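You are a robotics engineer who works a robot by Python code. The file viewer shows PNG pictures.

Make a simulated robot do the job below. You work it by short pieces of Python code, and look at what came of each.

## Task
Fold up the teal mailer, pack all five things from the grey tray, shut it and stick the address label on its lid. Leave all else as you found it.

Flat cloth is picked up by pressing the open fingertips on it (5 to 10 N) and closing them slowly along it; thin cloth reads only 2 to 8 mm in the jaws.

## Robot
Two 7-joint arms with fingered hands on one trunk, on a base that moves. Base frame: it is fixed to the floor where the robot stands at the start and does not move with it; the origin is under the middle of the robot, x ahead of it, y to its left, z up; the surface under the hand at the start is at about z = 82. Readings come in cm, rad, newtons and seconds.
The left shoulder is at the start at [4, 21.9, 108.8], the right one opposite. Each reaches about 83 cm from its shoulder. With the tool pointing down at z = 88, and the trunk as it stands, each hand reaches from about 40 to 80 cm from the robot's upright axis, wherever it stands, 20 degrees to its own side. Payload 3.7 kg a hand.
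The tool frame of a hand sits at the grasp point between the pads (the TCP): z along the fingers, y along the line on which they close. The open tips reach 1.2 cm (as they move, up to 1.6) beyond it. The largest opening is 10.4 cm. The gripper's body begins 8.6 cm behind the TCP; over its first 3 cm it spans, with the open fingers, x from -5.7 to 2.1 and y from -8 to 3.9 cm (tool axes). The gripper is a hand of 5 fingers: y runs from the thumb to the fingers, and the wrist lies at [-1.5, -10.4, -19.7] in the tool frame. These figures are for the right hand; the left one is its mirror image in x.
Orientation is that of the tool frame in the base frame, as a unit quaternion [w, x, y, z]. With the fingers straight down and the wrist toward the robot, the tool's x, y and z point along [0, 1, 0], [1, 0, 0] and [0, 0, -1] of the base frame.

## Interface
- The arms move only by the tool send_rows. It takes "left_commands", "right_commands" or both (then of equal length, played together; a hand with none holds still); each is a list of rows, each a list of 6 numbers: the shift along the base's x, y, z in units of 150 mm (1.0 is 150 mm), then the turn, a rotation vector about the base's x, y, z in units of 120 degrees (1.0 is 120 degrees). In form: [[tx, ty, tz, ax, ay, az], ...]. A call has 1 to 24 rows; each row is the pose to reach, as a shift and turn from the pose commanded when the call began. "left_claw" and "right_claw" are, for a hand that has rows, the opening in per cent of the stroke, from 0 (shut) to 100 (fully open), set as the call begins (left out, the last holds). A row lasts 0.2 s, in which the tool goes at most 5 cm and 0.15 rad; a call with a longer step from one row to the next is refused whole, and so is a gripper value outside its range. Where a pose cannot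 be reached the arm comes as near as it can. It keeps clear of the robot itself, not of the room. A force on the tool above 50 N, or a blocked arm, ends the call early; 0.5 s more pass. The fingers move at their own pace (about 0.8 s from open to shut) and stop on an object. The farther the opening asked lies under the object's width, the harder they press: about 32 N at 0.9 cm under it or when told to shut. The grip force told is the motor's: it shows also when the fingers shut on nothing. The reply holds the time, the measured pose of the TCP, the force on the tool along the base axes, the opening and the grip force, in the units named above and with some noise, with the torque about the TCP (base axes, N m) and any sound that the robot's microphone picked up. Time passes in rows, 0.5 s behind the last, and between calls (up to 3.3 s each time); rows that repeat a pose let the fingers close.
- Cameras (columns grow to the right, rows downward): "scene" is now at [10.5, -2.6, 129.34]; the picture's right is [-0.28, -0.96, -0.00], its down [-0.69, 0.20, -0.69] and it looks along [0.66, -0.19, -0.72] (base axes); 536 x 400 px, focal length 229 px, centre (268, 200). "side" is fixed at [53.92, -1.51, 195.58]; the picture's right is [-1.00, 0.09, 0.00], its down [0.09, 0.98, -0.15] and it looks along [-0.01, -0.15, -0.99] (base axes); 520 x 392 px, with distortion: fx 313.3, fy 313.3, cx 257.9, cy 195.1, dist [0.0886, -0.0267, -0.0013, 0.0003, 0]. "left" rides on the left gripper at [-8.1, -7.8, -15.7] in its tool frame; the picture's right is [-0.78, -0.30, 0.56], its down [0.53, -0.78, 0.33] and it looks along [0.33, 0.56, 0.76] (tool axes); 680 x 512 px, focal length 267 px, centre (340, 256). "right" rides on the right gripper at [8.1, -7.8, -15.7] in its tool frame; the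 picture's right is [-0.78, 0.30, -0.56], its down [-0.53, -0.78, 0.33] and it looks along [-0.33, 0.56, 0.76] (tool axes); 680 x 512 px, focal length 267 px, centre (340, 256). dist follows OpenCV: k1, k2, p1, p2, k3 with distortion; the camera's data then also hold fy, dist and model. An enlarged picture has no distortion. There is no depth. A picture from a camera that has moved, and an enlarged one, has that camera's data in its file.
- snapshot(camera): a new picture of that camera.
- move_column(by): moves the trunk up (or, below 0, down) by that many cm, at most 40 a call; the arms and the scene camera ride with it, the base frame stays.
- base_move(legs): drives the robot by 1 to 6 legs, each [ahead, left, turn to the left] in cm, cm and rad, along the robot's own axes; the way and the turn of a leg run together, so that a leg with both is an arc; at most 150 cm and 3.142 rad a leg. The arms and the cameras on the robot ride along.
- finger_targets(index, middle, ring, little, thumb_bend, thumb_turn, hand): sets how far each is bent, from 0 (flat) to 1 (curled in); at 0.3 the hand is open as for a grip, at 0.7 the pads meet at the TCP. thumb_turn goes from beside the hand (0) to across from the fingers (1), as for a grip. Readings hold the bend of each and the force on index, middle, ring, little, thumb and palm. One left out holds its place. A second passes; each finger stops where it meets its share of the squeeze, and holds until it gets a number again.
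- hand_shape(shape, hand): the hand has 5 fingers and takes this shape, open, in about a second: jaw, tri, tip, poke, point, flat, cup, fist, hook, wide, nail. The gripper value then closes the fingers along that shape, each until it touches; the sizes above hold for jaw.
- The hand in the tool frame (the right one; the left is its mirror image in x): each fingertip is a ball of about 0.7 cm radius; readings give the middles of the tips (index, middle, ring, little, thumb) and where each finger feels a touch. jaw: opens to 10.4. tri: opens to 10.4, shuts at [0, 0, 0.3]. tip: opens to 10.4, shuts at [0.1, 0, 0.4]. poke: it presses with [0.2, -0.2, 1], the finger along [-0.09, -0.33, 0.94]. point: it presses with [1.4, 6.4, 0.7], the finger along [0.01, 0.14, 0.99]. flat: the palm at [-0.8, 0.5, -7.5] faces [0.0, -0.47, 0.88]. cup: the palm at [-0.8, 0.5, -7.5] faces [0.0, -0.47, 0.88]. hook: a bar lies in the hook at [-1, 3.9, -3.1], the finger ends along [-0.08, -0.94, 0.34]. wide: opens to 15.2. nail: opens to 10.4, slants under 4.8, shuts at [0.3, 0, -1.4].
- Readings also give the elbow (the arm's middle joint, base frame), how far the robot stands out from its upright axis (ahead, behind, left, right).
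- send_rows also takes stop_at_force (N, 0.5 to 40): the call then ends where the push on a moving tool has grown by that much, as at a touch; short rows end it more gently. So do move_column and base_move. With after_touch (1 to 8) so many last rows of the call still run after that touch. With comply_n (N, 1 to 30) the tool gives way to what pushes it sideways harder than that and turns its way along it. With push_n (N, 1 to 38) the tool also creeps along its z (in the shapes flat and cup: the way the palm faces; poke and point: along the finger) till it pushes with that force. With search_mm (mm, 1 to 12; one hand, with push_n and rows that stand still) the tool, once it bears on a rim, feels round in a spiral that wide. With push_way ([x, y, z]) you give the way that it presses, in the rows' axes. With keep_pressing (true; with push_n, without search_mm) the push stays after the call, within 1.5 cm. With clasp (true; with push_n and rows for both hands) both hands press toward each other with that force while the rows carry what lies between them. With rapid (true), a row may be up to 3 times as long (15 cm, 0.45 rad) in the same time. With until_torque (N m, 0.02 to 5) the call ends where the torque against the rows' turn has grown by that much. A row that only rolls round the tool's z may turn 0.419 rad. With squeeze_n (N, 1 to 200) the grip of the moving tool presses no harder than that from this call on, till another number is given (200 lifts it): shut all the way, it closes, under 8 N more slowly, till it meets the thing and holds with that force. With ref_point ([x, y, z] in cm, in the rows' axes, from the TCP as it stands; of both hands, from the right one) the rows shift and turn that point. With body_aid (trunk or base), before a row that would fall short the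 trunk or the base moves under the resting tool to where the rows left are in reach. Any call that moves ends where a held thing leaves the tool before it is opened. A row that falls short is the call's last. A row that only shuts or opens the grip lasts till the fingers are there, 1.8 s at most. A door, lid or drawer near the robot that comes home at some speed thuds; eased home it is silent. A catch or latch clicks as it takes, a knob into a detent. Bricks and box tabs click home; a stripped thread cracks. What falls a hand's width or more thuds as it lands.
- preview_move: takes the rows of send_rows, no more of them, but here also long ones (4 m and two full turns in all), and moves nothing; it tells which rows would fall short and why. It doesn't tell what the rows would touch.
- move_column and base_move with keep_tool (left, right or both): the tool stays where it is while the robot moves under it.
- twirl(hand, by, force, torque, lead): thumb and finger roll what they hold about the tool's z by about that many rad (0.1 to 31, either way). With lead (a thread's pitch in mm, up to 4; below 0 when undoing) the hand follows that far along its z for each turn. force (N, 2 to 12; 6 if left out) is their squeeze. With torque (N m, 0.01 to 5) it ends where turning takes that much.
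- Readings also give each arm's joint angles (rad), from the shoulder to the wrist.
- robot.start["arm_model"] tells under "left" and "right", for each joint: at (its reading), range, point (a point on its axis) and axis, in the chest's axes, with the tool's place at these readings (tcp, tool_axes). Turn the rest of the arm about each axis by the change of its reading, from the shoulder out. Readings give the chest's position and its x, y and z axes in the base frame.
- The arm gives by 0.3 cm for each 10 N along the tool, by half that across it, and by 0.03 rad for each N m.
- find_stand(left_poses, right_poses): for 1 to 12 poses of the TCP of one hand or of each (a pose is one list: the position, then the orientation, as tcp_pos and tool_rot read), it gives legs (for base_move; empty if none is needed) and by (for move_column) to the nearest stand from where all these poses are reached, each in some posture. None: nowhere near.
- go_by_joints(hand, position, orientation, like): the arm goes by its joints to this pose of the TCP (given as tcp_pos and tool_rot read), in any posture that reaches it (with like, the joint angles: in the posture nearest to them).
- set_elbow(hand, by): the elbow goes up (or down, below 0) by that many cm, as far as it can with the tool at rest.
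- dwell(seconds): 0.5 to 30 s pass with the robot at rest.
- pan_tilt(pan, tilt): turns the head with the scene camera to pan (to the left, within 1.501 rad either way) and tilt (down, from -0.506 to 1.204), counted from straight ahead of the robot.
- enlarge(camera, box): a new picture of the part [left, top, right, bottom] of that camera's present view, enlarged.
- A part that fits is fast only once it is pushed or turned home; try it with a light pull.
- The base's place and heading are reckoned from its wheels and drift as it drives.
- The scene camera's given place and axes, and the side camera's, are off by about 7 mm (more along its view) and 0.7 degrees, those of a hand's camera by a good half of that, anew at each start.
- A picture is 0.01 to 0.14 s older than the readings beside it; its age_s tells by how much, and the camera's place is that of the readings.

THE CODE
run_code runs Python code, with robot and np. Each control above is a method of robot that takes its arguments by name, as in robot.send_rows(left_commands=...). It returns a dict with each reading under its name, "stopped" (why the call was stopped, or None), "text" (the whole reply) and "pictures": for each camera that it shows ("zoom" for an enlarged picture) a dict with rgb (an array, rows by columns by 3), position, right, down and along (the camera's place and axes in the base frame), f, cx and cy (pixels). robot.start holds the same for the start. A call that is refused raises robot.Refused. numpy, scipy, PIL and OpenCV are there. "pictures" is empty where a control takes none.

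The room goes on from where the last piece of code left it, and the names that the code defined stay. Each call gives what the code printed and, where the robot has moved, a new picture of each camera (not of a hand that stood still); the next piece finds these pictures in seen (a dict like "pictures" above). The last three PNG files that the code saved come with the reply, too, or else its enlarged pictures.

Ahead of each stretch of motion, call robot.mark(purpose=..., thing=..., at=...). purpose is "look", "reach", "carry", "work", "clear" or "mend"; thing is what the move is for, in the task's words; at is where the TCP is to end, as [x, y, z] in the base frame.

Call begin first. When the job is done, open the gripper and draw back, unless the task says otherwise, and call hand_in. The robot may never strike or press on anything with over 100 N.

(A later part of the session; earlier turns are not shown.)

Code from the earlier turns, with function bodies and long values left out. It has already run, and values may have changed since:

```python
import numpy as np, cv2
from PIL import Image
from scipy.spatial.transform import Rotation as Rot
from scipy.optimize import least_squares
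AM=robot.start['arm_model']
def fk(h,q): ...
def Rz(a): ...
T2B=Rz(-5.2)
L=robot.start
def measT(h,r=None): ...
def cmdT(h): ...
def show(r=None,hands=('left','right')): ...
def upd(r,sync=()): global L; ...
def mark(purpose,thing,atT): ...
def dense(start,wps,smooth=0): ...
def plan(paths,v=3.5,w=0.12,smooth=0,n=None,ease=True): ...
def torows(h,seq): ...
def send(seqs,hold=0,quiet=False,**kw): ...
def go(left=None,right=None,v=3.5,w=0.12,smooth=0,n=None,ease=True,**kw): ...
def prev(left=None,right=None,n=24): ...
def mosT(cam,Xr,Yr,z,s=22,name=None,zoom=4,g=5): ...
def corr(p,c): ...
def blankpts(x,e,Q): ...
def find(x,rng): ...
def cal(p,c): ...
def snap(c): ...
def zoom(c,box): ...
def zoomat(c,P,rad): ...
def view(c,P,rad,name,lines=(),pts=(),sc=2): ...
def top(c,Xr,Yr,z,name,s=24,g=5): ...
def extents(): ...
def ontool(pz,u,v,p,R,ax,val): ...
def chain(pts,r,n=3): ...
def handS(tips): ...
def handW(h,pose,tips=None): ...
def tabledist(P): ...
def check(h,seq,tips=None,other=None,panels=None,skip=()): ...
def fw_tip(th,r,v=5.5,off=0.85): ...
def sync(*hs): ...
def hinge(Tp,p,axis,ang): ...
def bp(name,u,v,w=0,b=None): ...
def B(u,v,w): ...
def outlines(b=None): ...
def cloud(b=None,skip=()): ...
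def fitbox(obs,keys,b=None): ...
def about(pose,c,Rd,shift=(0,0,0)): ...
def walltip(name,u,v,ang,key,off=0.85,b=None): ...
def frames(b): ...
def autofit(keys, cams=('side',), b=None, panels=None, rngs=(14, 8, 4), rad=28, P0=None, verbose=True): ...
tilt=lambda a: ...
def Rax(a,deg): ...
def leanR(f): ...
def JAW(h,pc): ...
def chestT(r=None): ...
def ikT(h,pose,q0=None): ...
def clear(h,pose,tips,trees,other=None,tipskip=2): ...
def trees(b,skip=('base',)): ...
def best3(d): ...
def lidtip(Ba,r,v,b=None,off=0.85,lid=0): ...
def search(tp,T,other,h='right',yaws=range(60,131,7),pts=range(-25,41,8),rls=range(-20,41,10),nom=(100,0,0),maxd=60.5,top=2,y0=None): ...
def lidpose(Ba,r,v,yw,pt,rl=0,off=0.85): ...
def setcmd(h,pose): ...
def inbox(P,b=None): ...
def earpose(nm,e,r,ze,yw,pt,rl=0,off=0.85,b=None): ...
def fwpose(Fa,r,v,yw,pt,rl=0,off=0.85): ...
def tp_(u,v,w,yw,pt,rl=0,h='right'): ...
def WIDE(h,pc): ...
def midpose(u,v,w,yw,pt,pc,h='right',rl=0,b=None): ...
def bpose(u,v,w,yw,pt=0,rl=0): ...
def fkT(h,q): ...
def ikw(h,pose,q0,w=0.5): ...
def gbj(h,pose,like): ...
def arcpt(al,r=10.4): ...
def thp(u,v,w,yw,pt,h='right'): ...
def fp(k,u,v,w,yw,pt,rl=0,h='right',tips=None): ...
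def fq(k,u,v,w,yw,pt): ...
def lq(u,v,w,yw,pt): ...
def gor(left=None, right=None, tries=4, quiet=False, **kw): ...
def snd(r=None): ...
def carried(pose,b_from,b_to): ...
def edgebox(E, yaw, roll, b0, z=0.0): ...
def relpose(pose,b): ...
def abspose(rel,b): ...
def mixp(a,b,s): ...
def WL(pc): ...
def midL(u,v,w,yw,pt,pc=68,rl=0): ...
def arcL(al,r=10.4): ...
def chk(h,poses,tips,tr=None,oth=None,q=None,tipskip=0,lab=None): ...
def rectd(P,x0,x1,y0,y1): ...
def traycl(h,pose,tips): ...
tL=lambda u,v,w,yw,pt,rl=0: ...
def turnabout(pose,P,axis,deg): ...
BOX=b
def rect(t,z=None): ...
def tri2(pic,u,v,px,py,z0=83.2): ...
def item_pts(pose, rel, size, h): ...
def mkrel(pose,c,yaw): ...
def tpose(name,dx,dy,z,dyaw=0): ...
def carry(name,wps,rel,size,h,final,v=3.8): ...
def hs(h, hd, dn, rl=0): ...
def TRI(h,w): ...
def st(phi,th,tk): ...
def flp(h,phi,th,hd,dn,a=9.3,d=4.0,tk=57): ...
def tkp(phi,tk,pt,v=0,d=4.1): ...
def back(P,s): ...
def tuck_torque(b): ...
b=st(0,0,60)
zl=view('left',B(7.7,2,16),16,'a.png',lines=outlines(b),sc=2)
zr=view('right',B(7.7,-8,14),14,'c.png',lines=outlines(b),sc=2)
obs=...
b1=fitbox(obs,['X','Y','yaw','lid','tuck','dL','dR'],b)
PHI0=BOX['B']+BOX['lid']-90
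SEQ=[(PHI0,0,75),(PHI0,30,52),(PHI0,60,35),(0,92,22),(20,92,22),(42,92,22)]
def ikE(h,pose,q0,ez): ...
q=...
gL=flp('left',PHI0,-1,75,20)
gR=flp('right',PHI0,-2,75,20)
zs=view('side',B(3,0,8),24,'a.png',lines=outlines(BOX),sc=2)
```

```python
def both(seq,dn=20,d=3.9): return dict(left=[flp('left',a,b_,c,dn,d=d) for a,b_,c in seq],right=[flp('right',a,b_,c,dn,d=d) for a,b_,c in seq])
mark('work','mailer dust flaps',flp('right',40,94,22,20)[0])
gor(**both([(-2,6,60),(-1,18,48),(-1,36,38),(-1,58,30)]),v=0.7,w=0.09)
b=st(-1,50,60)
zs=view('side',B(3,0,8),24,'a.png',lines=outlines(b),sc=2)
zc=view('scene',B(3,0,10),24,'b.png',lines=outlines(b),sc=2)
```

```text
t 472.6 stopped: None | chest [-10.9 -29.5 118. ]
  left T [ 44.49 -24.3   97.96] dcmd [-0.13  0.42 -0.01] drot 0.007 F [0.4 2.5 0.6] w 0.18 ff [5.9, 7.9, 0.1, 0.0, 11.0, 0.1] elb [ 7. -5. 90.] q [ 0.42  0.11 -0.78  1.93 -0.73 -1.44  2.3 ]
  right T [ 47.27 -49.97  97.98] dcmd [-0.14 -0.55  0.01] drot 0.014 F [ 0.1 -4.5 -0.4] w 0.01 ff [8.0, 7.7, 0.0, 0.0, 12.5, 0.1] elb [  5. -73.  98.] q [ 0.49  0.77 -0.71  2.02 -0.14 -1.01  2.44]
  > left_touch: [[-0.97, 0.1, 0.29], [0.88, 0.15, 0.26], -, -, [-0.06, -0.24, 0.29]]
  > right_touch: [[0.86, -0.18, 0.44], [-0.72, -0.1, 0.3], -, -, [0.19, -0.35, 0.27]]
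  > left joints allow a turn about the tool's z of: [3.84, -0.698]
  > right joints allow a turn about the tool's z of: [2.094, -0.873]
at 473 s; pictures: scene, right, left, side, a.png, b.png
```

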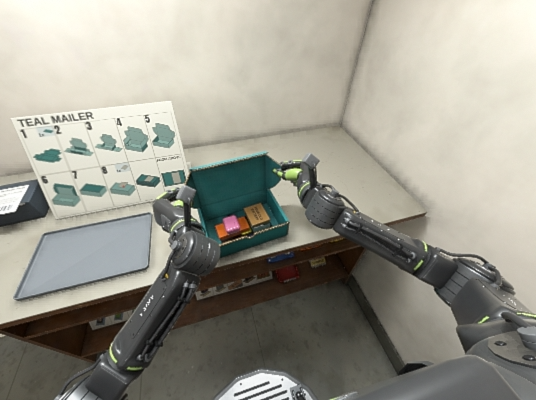

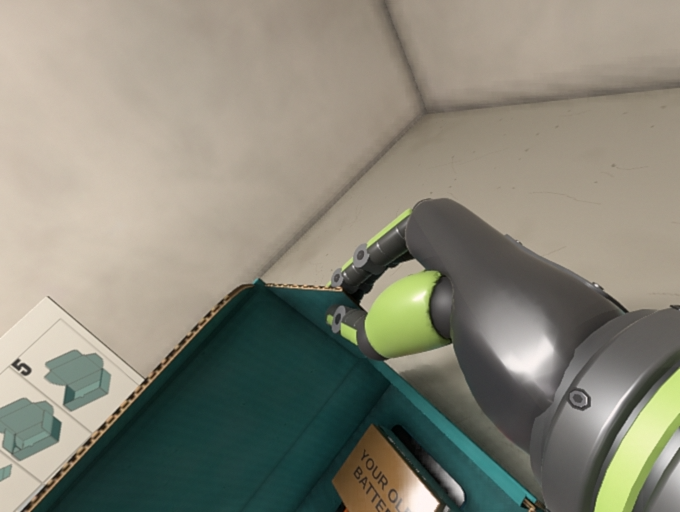

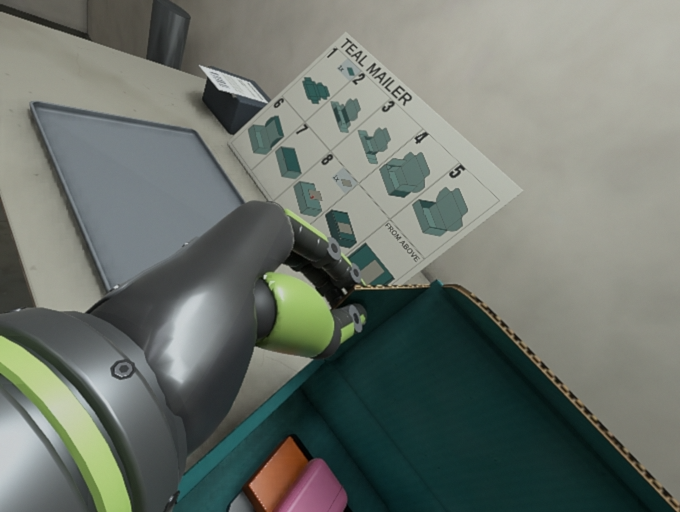

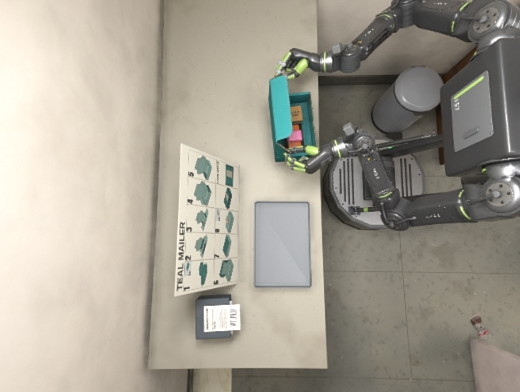

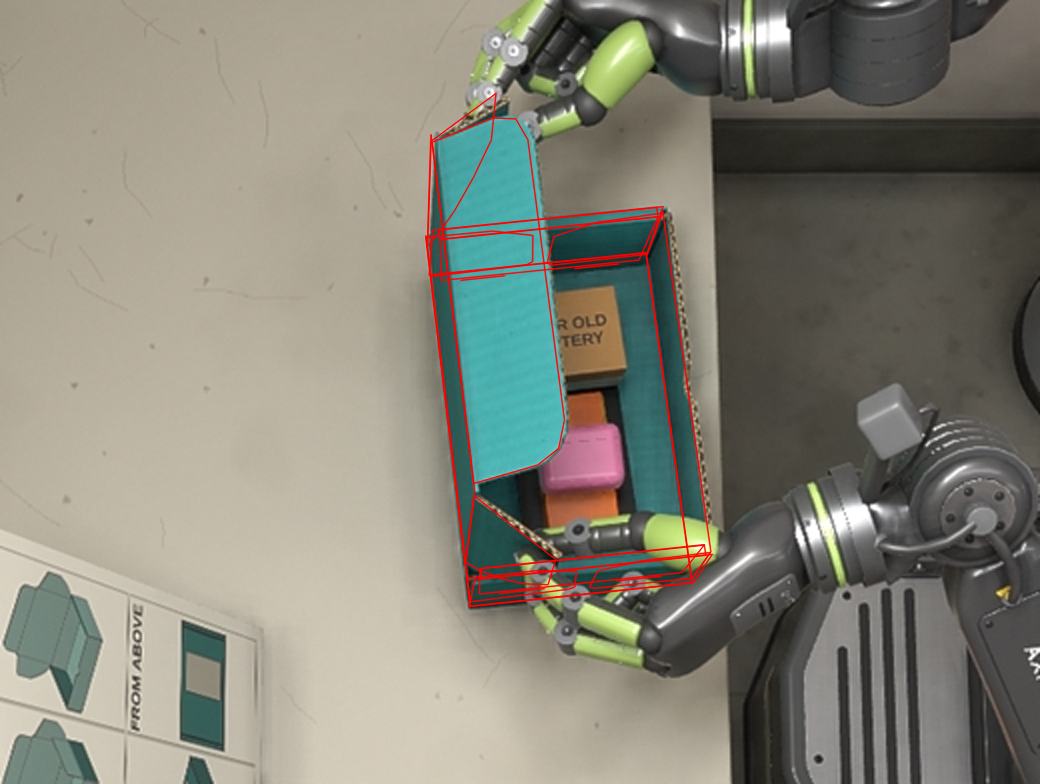

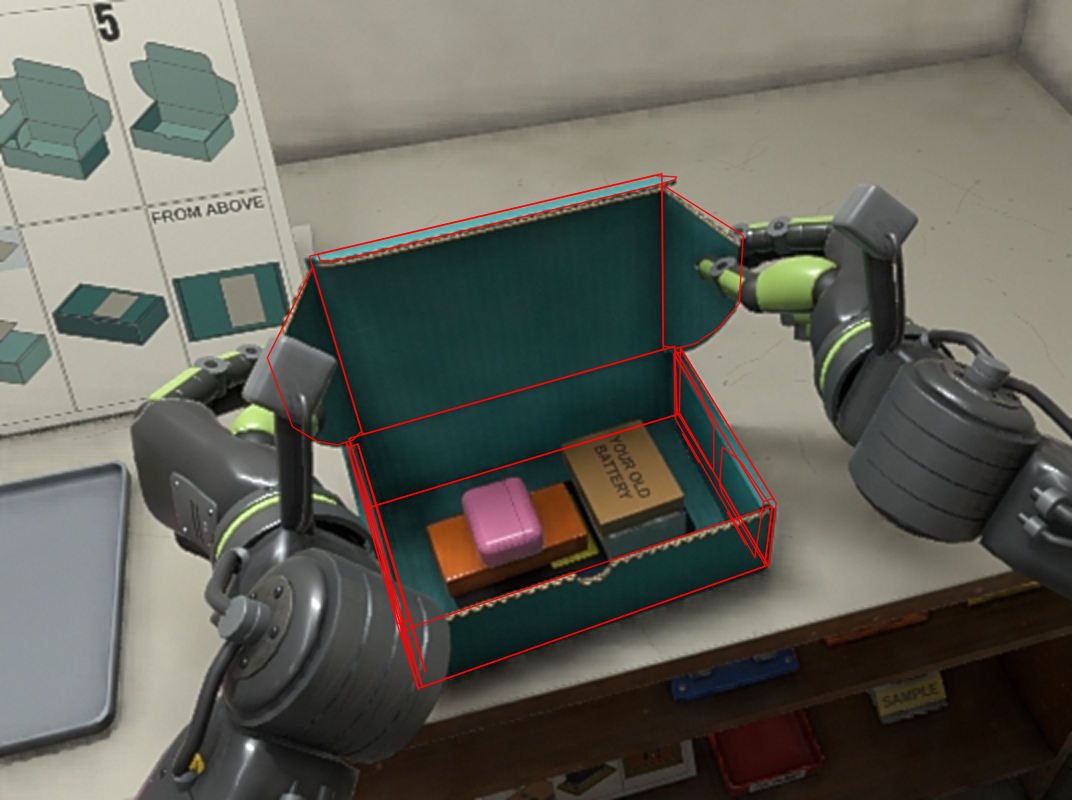

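```python
BOX['X']=41.7
ss=plan(both([(-1,75,27),(-1,98,25)]),v=0.6,w=0.09)
full=plan(both([(-1,75,27),(-1,98,25),(20,98,25),(42,98,25)]),v=1.5,w=0.09)
pv=robot.preview_move(left_commands=torows('left',full['left']),right_commands=torows('right',full['right']))['text']; print(pv[:300])
if pv.startswith('every row'):
    gor(**both([(-1,75,27),(-1,98,25)]),v=0.6,w=0.09)
    b=st(-1,92,60)
    zs=view('side',B(3,0,8),24,'a.png',lines=outlines(b),sc=2)
    zl=view('left',B(5,10,8),7,'b.png',lines=outlines(b),sc=2)
    zr=view('right',B(5,-10,8),7,'c.png',lines=outlines(b),sc=2)
```

```text
every row is in reach
left fingertips at the last pose, as now bent (base frame): [[37.0, -31.0, 93.7], [36.4, -30.7, 92.0], [29.6, -28.9, 92.8], [28.7, -28.5, 91.9], [36.1, -32.0, 92.8]]
right fingertips at the last pose, as now bent (base frame): [[37.3, -51.0, 93.7], [36.8, -51.3, 92.3], [30.1, -
t 474.3 stopped: None | chest [-11.  -29.5 117.9]
  left T [ 44.26 -26.97  98.08] dcmd [-0.01  0.43  0.1 ] drot 0.018 F [-2.2  7.7  2.4] w 0.18 ff [9.1, 11.4, 0.0, 0.1, 13.0, 0.0] elb [  8. -10.  90.] q [ 0.44 -0.02 -0.83  1.83 -0.87 -1.53  2.35]
  right T [ 46.46 -47.83  98.02] dcmd [-0.02 -0.96  0.04] drot 0.027 F [ 0.4 -9.  -0.3] w 0.01 ff [13.4, 11.7, 0.0, 0.0, 15.7, 0.0] elb [  6. -69.  96.] q [ 0.5   0.66 -0.75  2.05 -0.28 -1.21  2.46]
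  > left_touch: [[-0.73, 0.16, 0.53], [0.51, 0.19, 0.98], -, -, [-0.02, -0.6, -0.33]]
  > right_touch: [[0.96, 0.01, 0.61], [-0.24, 0.03, 1.02], -, -, [0.17, -0.88, -0.18]]
  > left joints allow a turn about the tool's z of: [3.84, -0.349]
  > right joints allow a turn about the tool's z of: [1.92, -3.491]
at 474 s; pictures: scene, right, left, side, a.png, b.png, c.png
```

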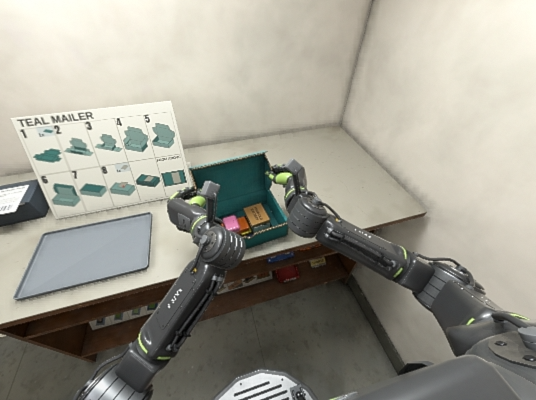

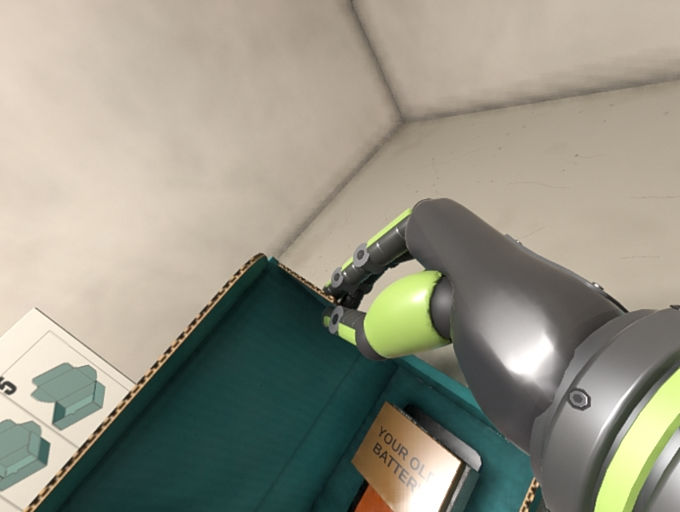

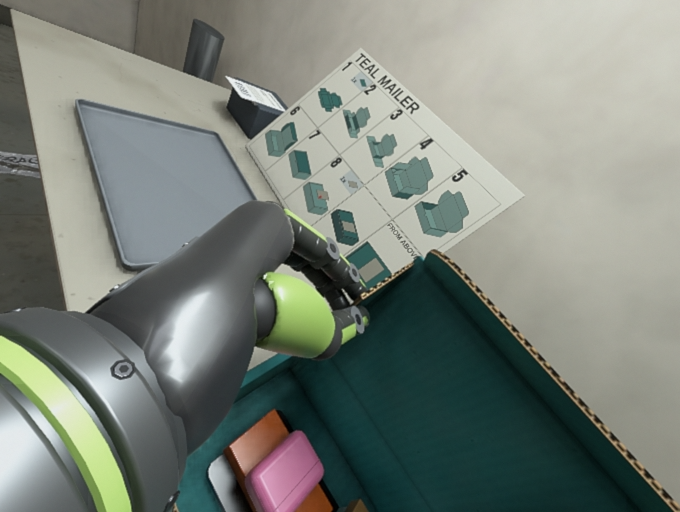

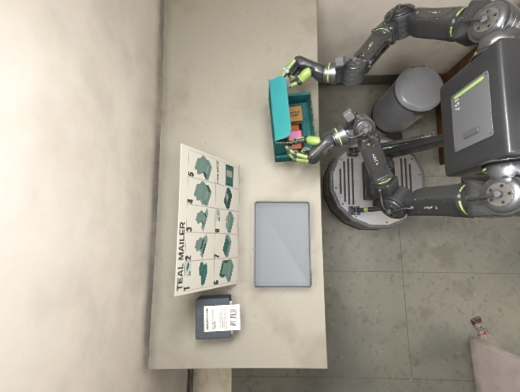

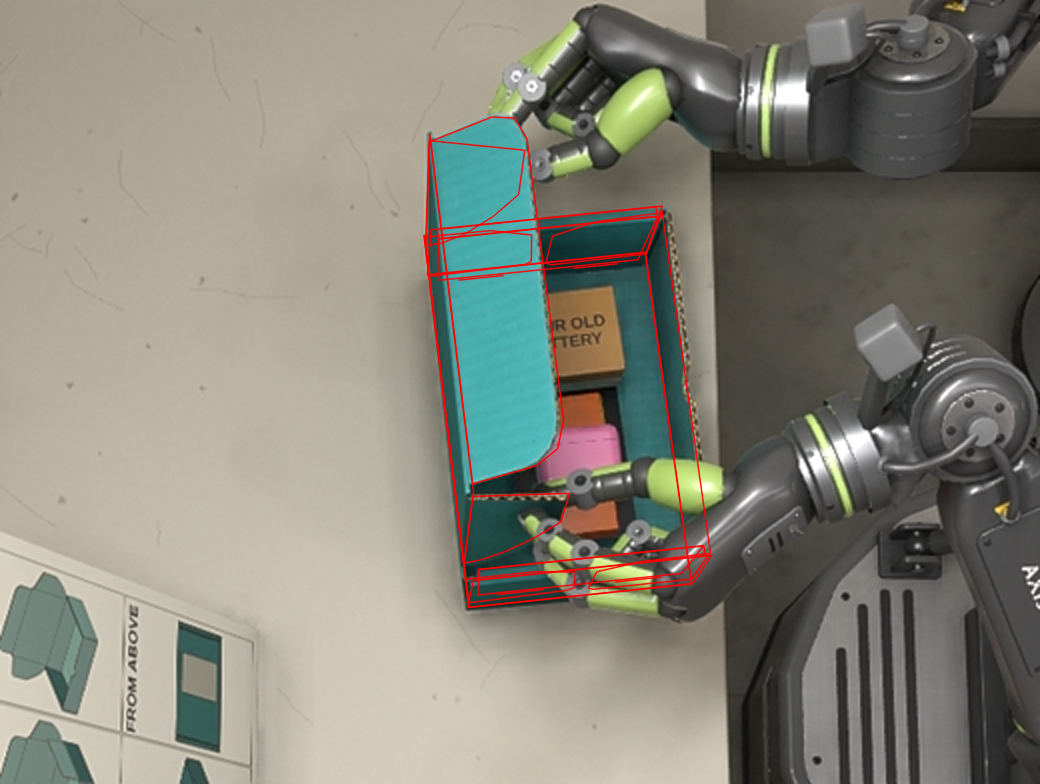

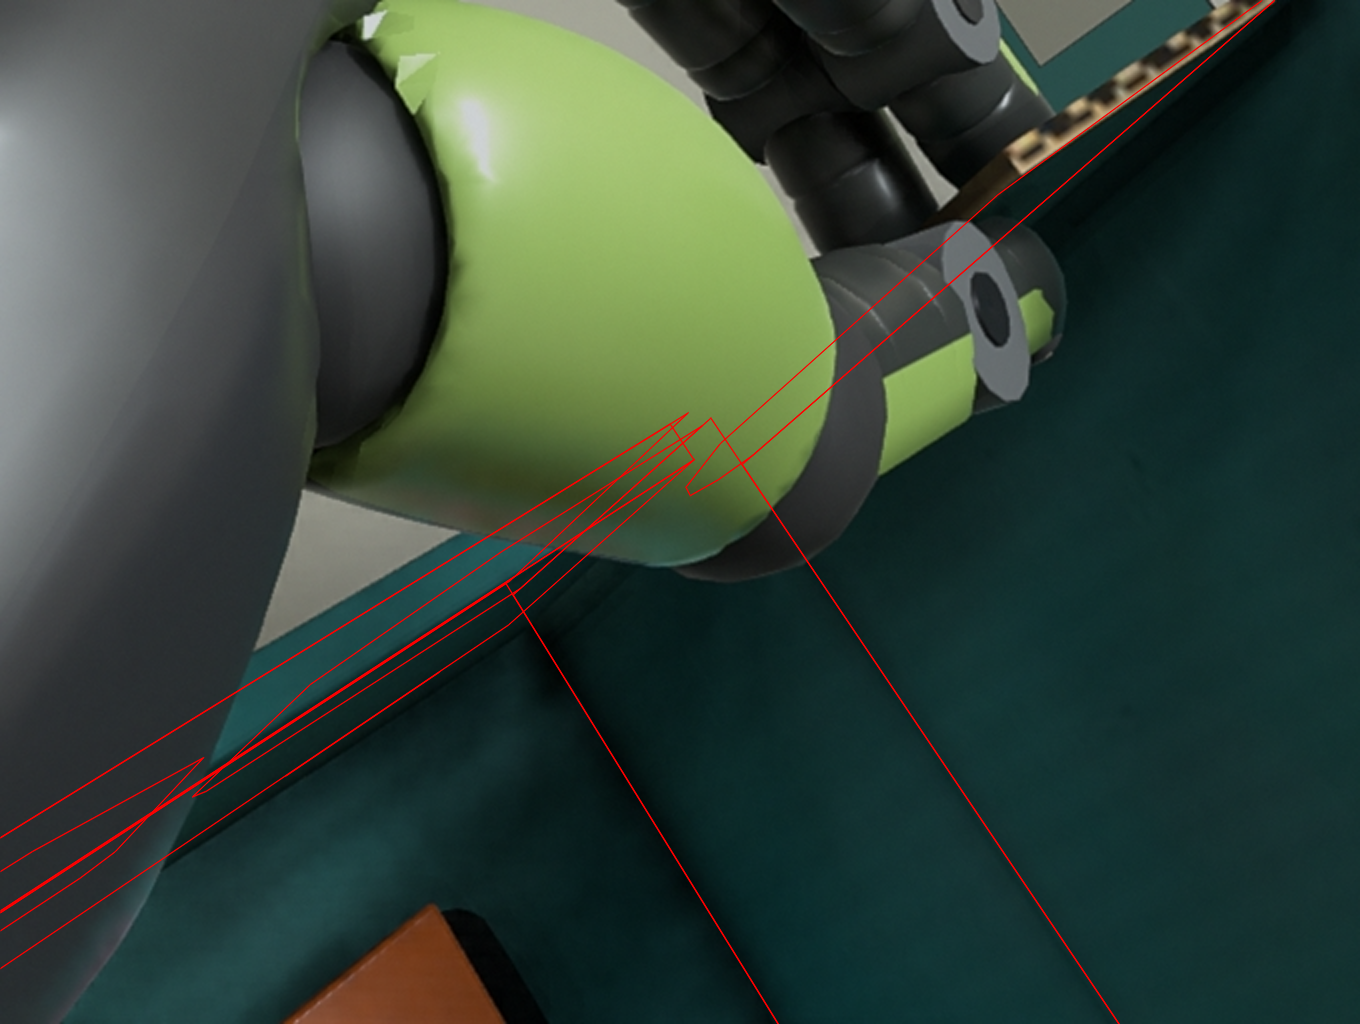

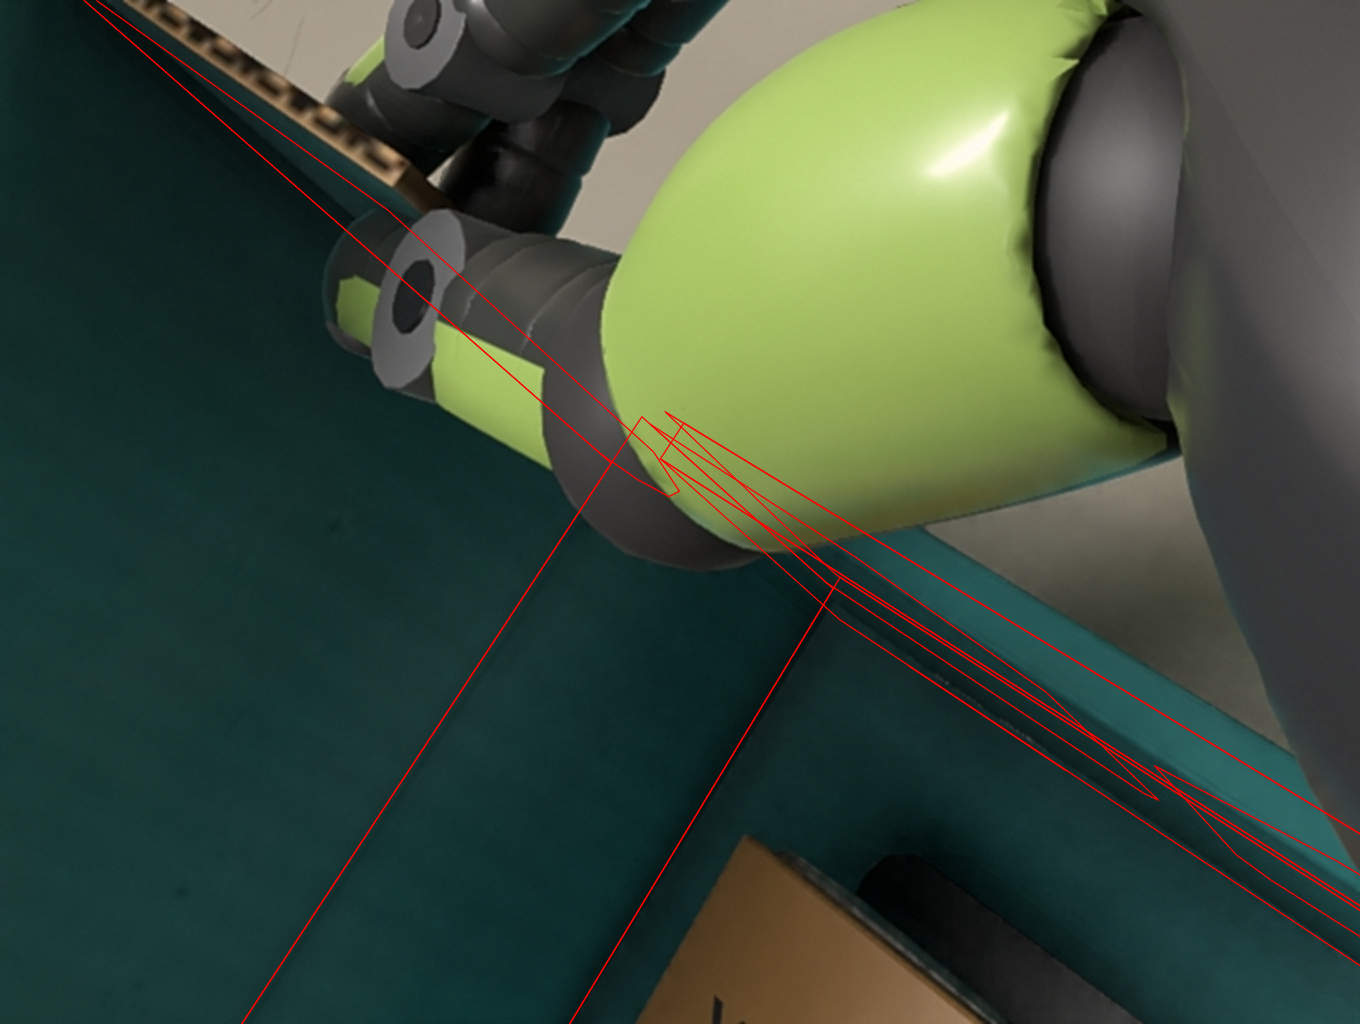

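```python
zl2=view('left',B(7.7,10,19),5,'a.png',lines=outlines(b),sc=2)
zr2=view('right',B(7.7,-10,19),5,'b.png',lines=outlines(b),sc=2)
zc=view('scene',B(5,0,9),16,'c.png',lines=outlines(b),sc=2)
```

```text
at 474 s; pictures: a.png, b.png, c.png
```

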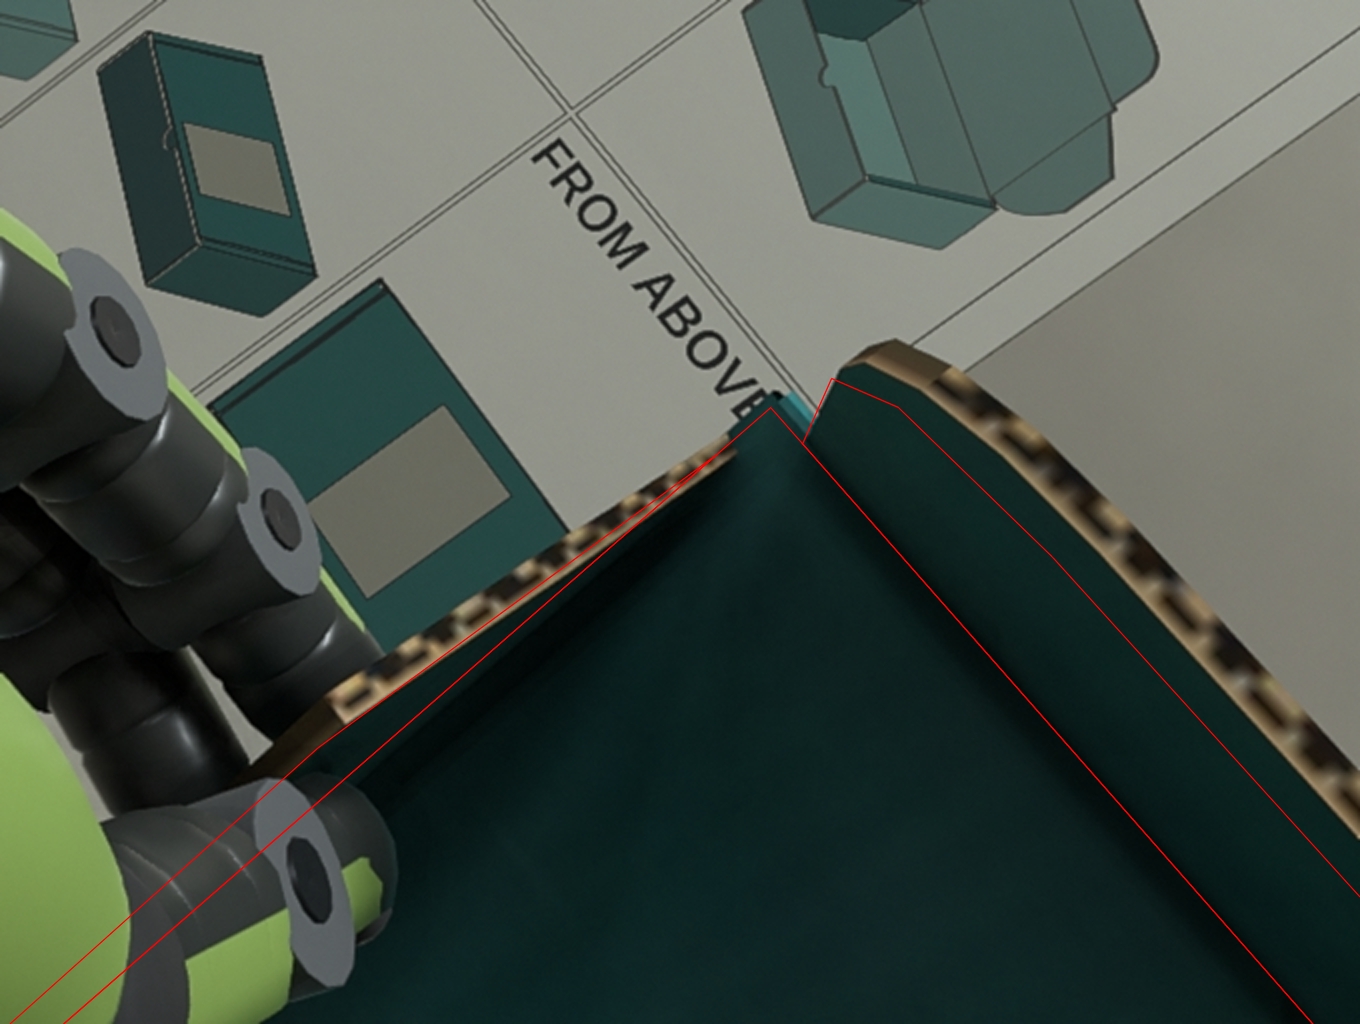

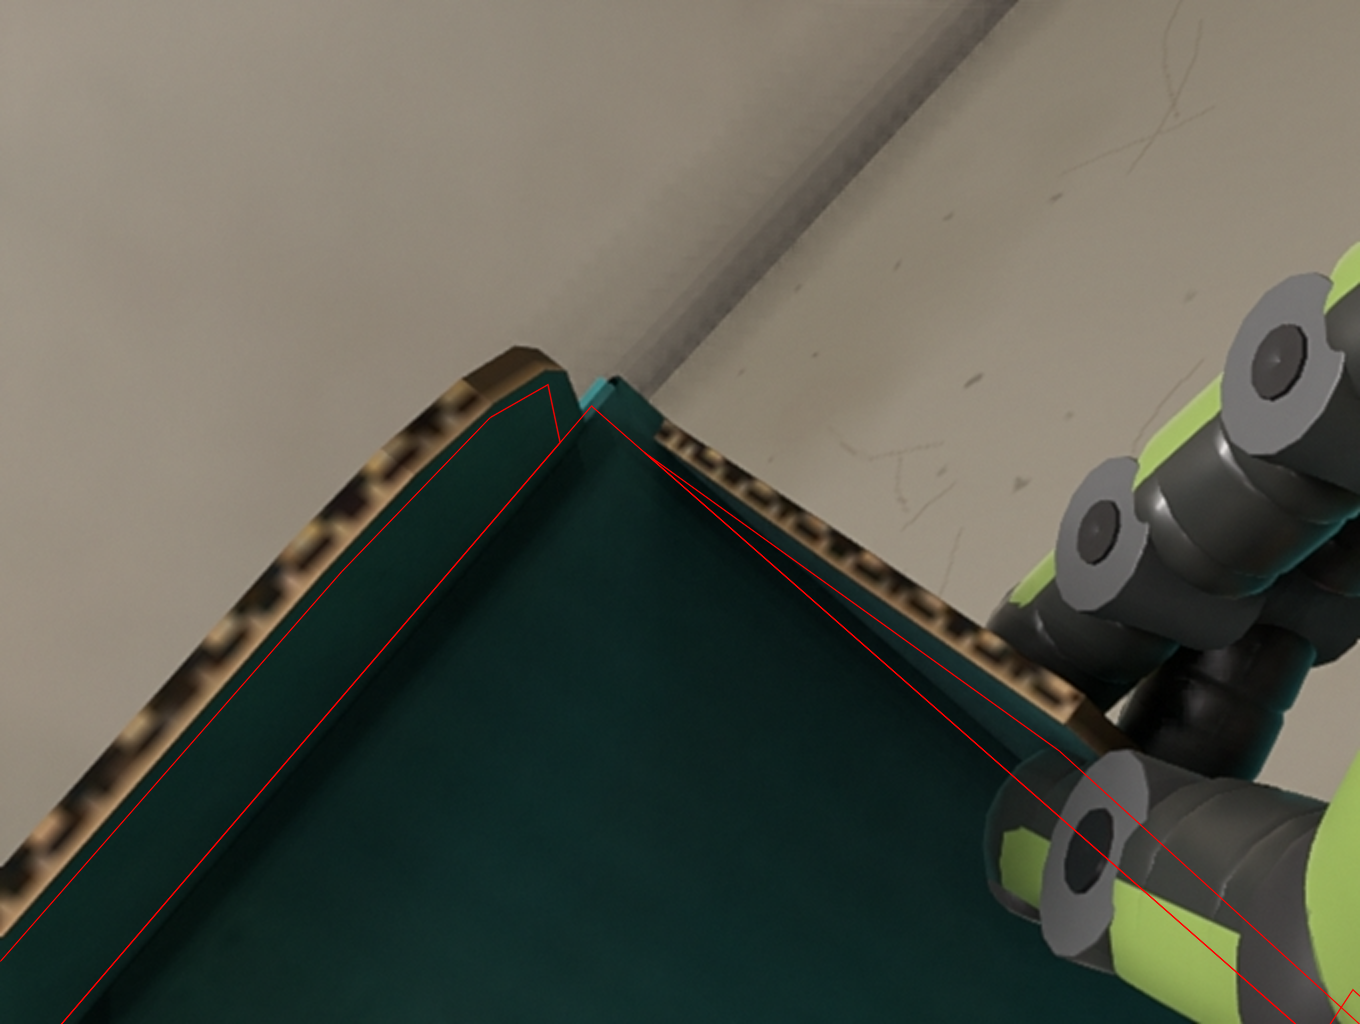

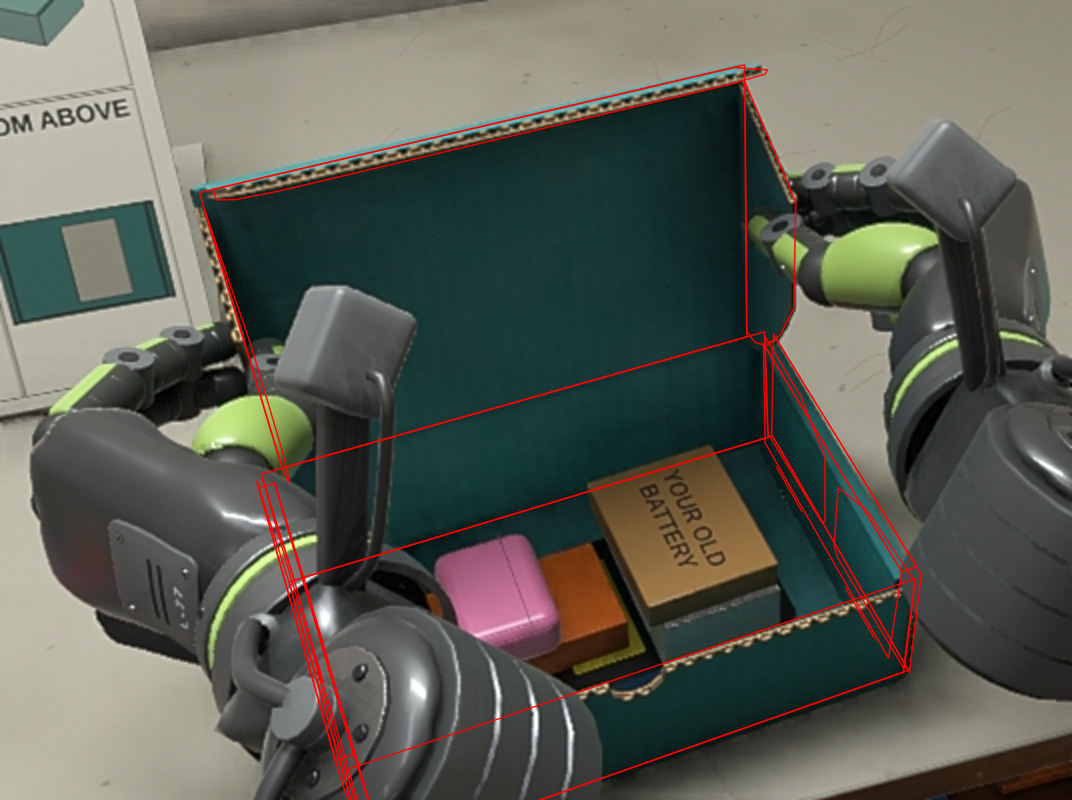

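```python
def tilt(h,deg,hd,comp,p0):
    H=bp('lid',13.46,0,0); ax=-Rz(BOX['yaw'])[:,1]; R=hs(h,hd,20); c=p0[0]+p0[1][:,2]*0.35
    c=turnabout((c,R),H,ax,deg)[0]; r=c-H; r-=ax*(r@ax); return (c-r/np.linalg.norm(r)*comp-R[:,2]*0.35,R)
P0={h:cmdT(h) for h in ('left','right')}
mark('work','mailer lid',tilt('right',43,22,0.15,P0['right'])[0])
gor(**{h:[tilt(h,a,hd,0.15,P0[h]) for a,hd in [(7,24),(14,23),(21,22)]] for h in P0},v=0.8,w=0.09)
b=st(20,92,60)
zs=view('side',B(3,0,8),24,'a.png',lines=outlines(b),sc=2)
zc=view('scene',B(5,0,9),16,'c.png',lines=outlines(b),sc=2)
```

```text
t 476.0 stopped: None | chest [-11.2 -29.4 117.9]
  left T [ 41.12 -27.16  96.25] dcmd [-0.15  0.59  0.33] drot 0.015 F [-1.6  5.   4.4] w 0.04 ff [11.6, 5.5, 0.0, 0.0, 11.9, 0.0] elb [  6. -10.  89.] q [ 0.37 -0.03 -0.89  1.83 -0.97 -1.59  2.4 ]
  right T [ 43.32 -47.85  96.27] dcmd [-0.16 -0.66  0.35] drot 0.023 F [ 0.7 -8.2  6. ] w 0.01 ff [12.3, 8.4, 0.0, 0.1, 13.0, 0.1] elb [  4. -69.  94.] q [ 0.39  0.65 -0.76  2.12 -0.4  -1.26  2.51]
  > left_touch: [[-0.74, 0.29, 0.51], [0.71, 0.21, 0.84], -, -, [0.01, -0.38, -0.05]]
  > right_touch: [[1.05, -0.07, 0.62], [-0.23, -0.01, 1.01], -, -, [0.12, -0.74, -0.26]]
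  > left joints allow a turn about the tool's z of: [4.014, -0.175]
  > right joints allow a turn about the tool's z of: [1.92, -3.491]
at 476 s; pictures: scene, right, left, side, a.png, c.png
```

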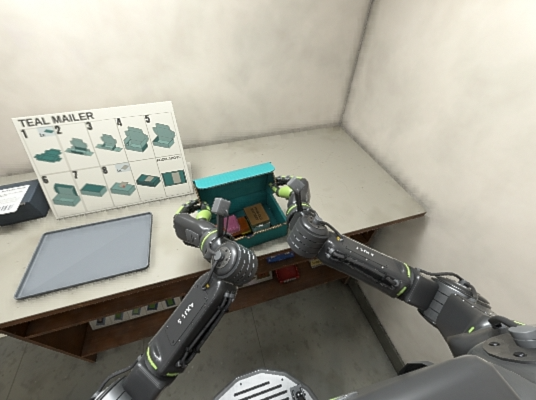

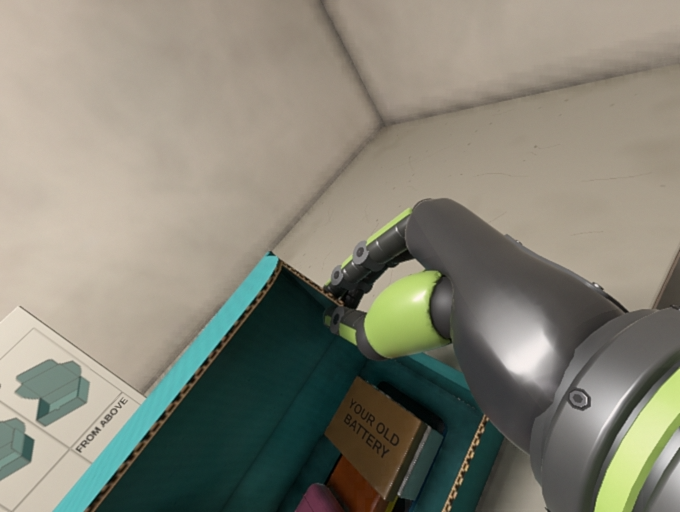

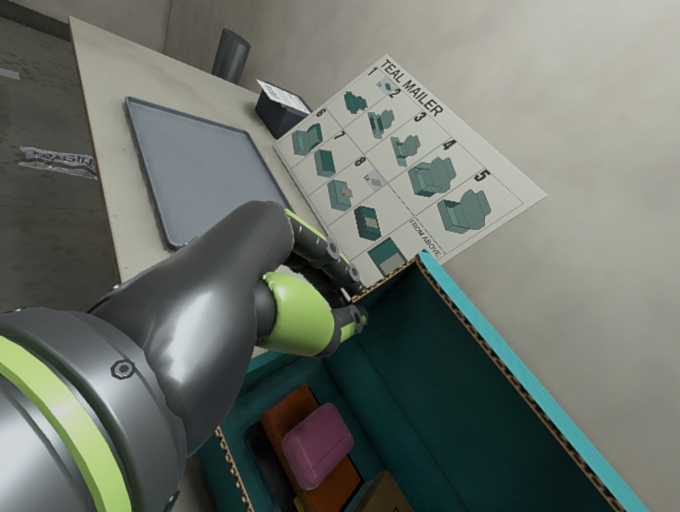

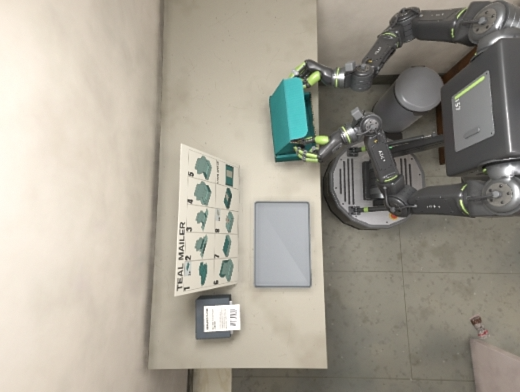

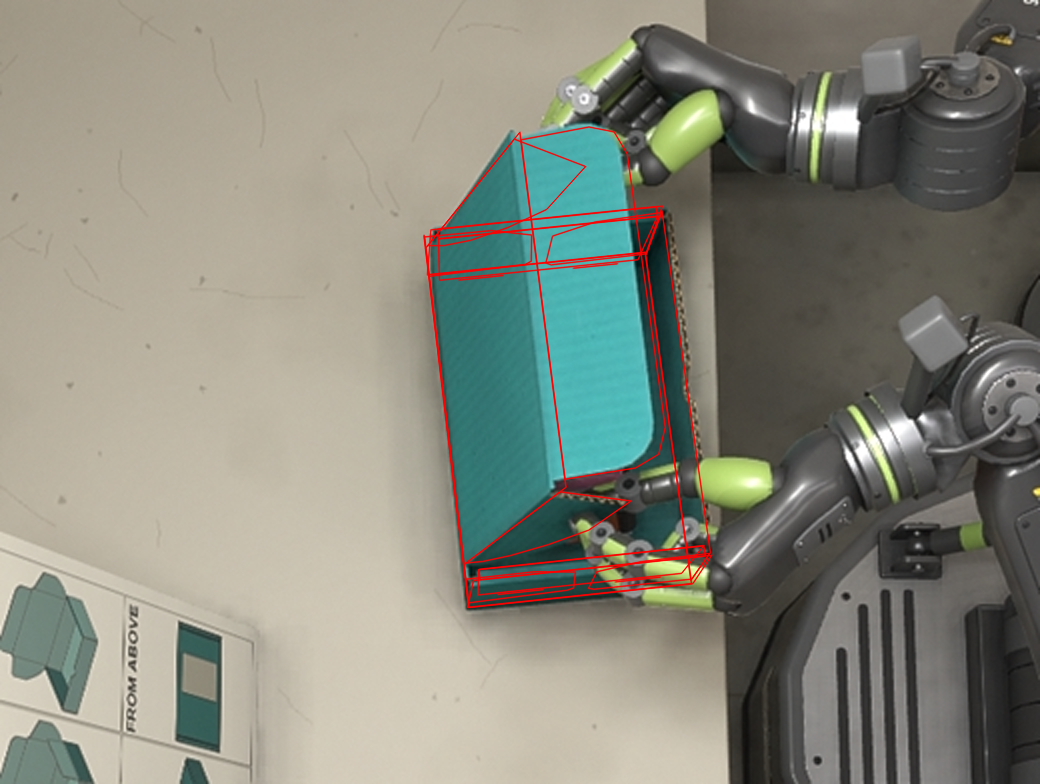

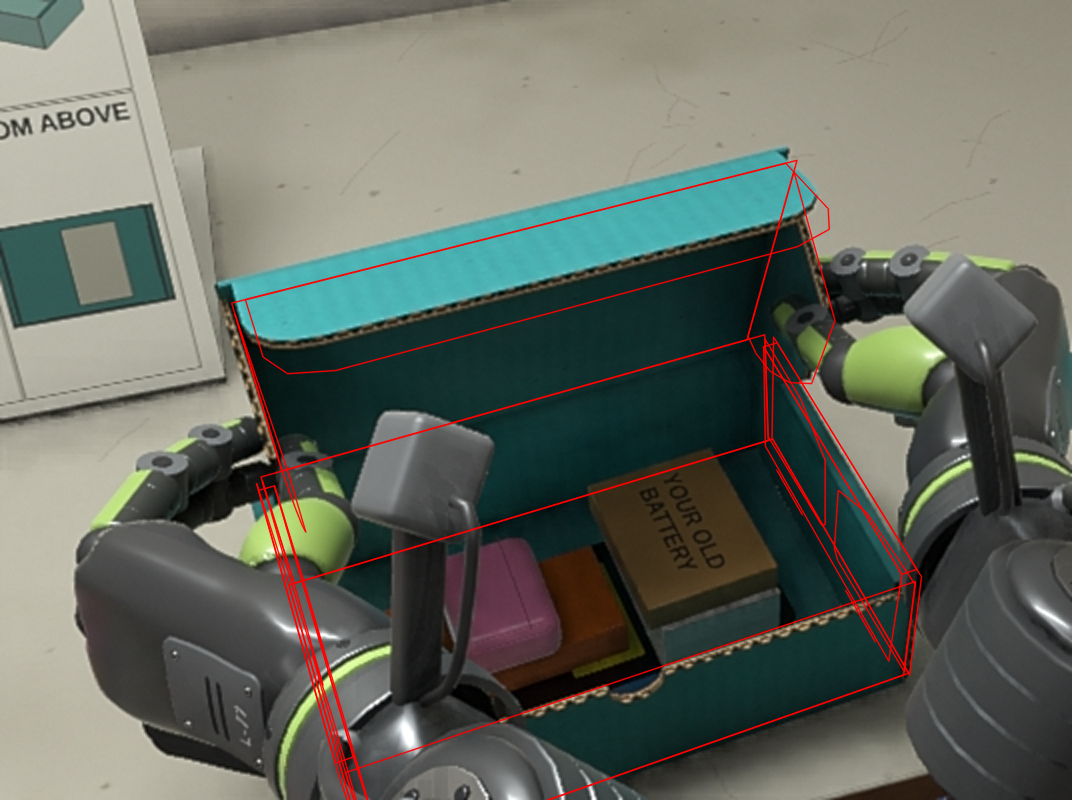

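```python
print(T2B.T@np.array(L['left_torque']),T2B.T@np.array(L['right_torque']))
def bright(z,name,g=0.6): Image.fromarray((255*(z['rgb']/255.)**g).astype(np.uint8)).save(name)
z1=view('side',B(5.5,10.5,7),4.5,'a.png',sc=2); bright(z1,'a.png')
z2=view('scene',B(5.5,-10.5,7),5,'b.png',sc=2); bright(z2,'b.png',0.5)
z3=view('right',B(5.5,10.5,7),5,'c.png',sc=2); bright(z3,'c.png',0.5)
```

```text
[ 0.02083475 -0.1185998   0.17      ] [ 0.06520176 -0.16476872 -0.24      ]
at 476 s; pictures: a.png, b.png, c.png
```

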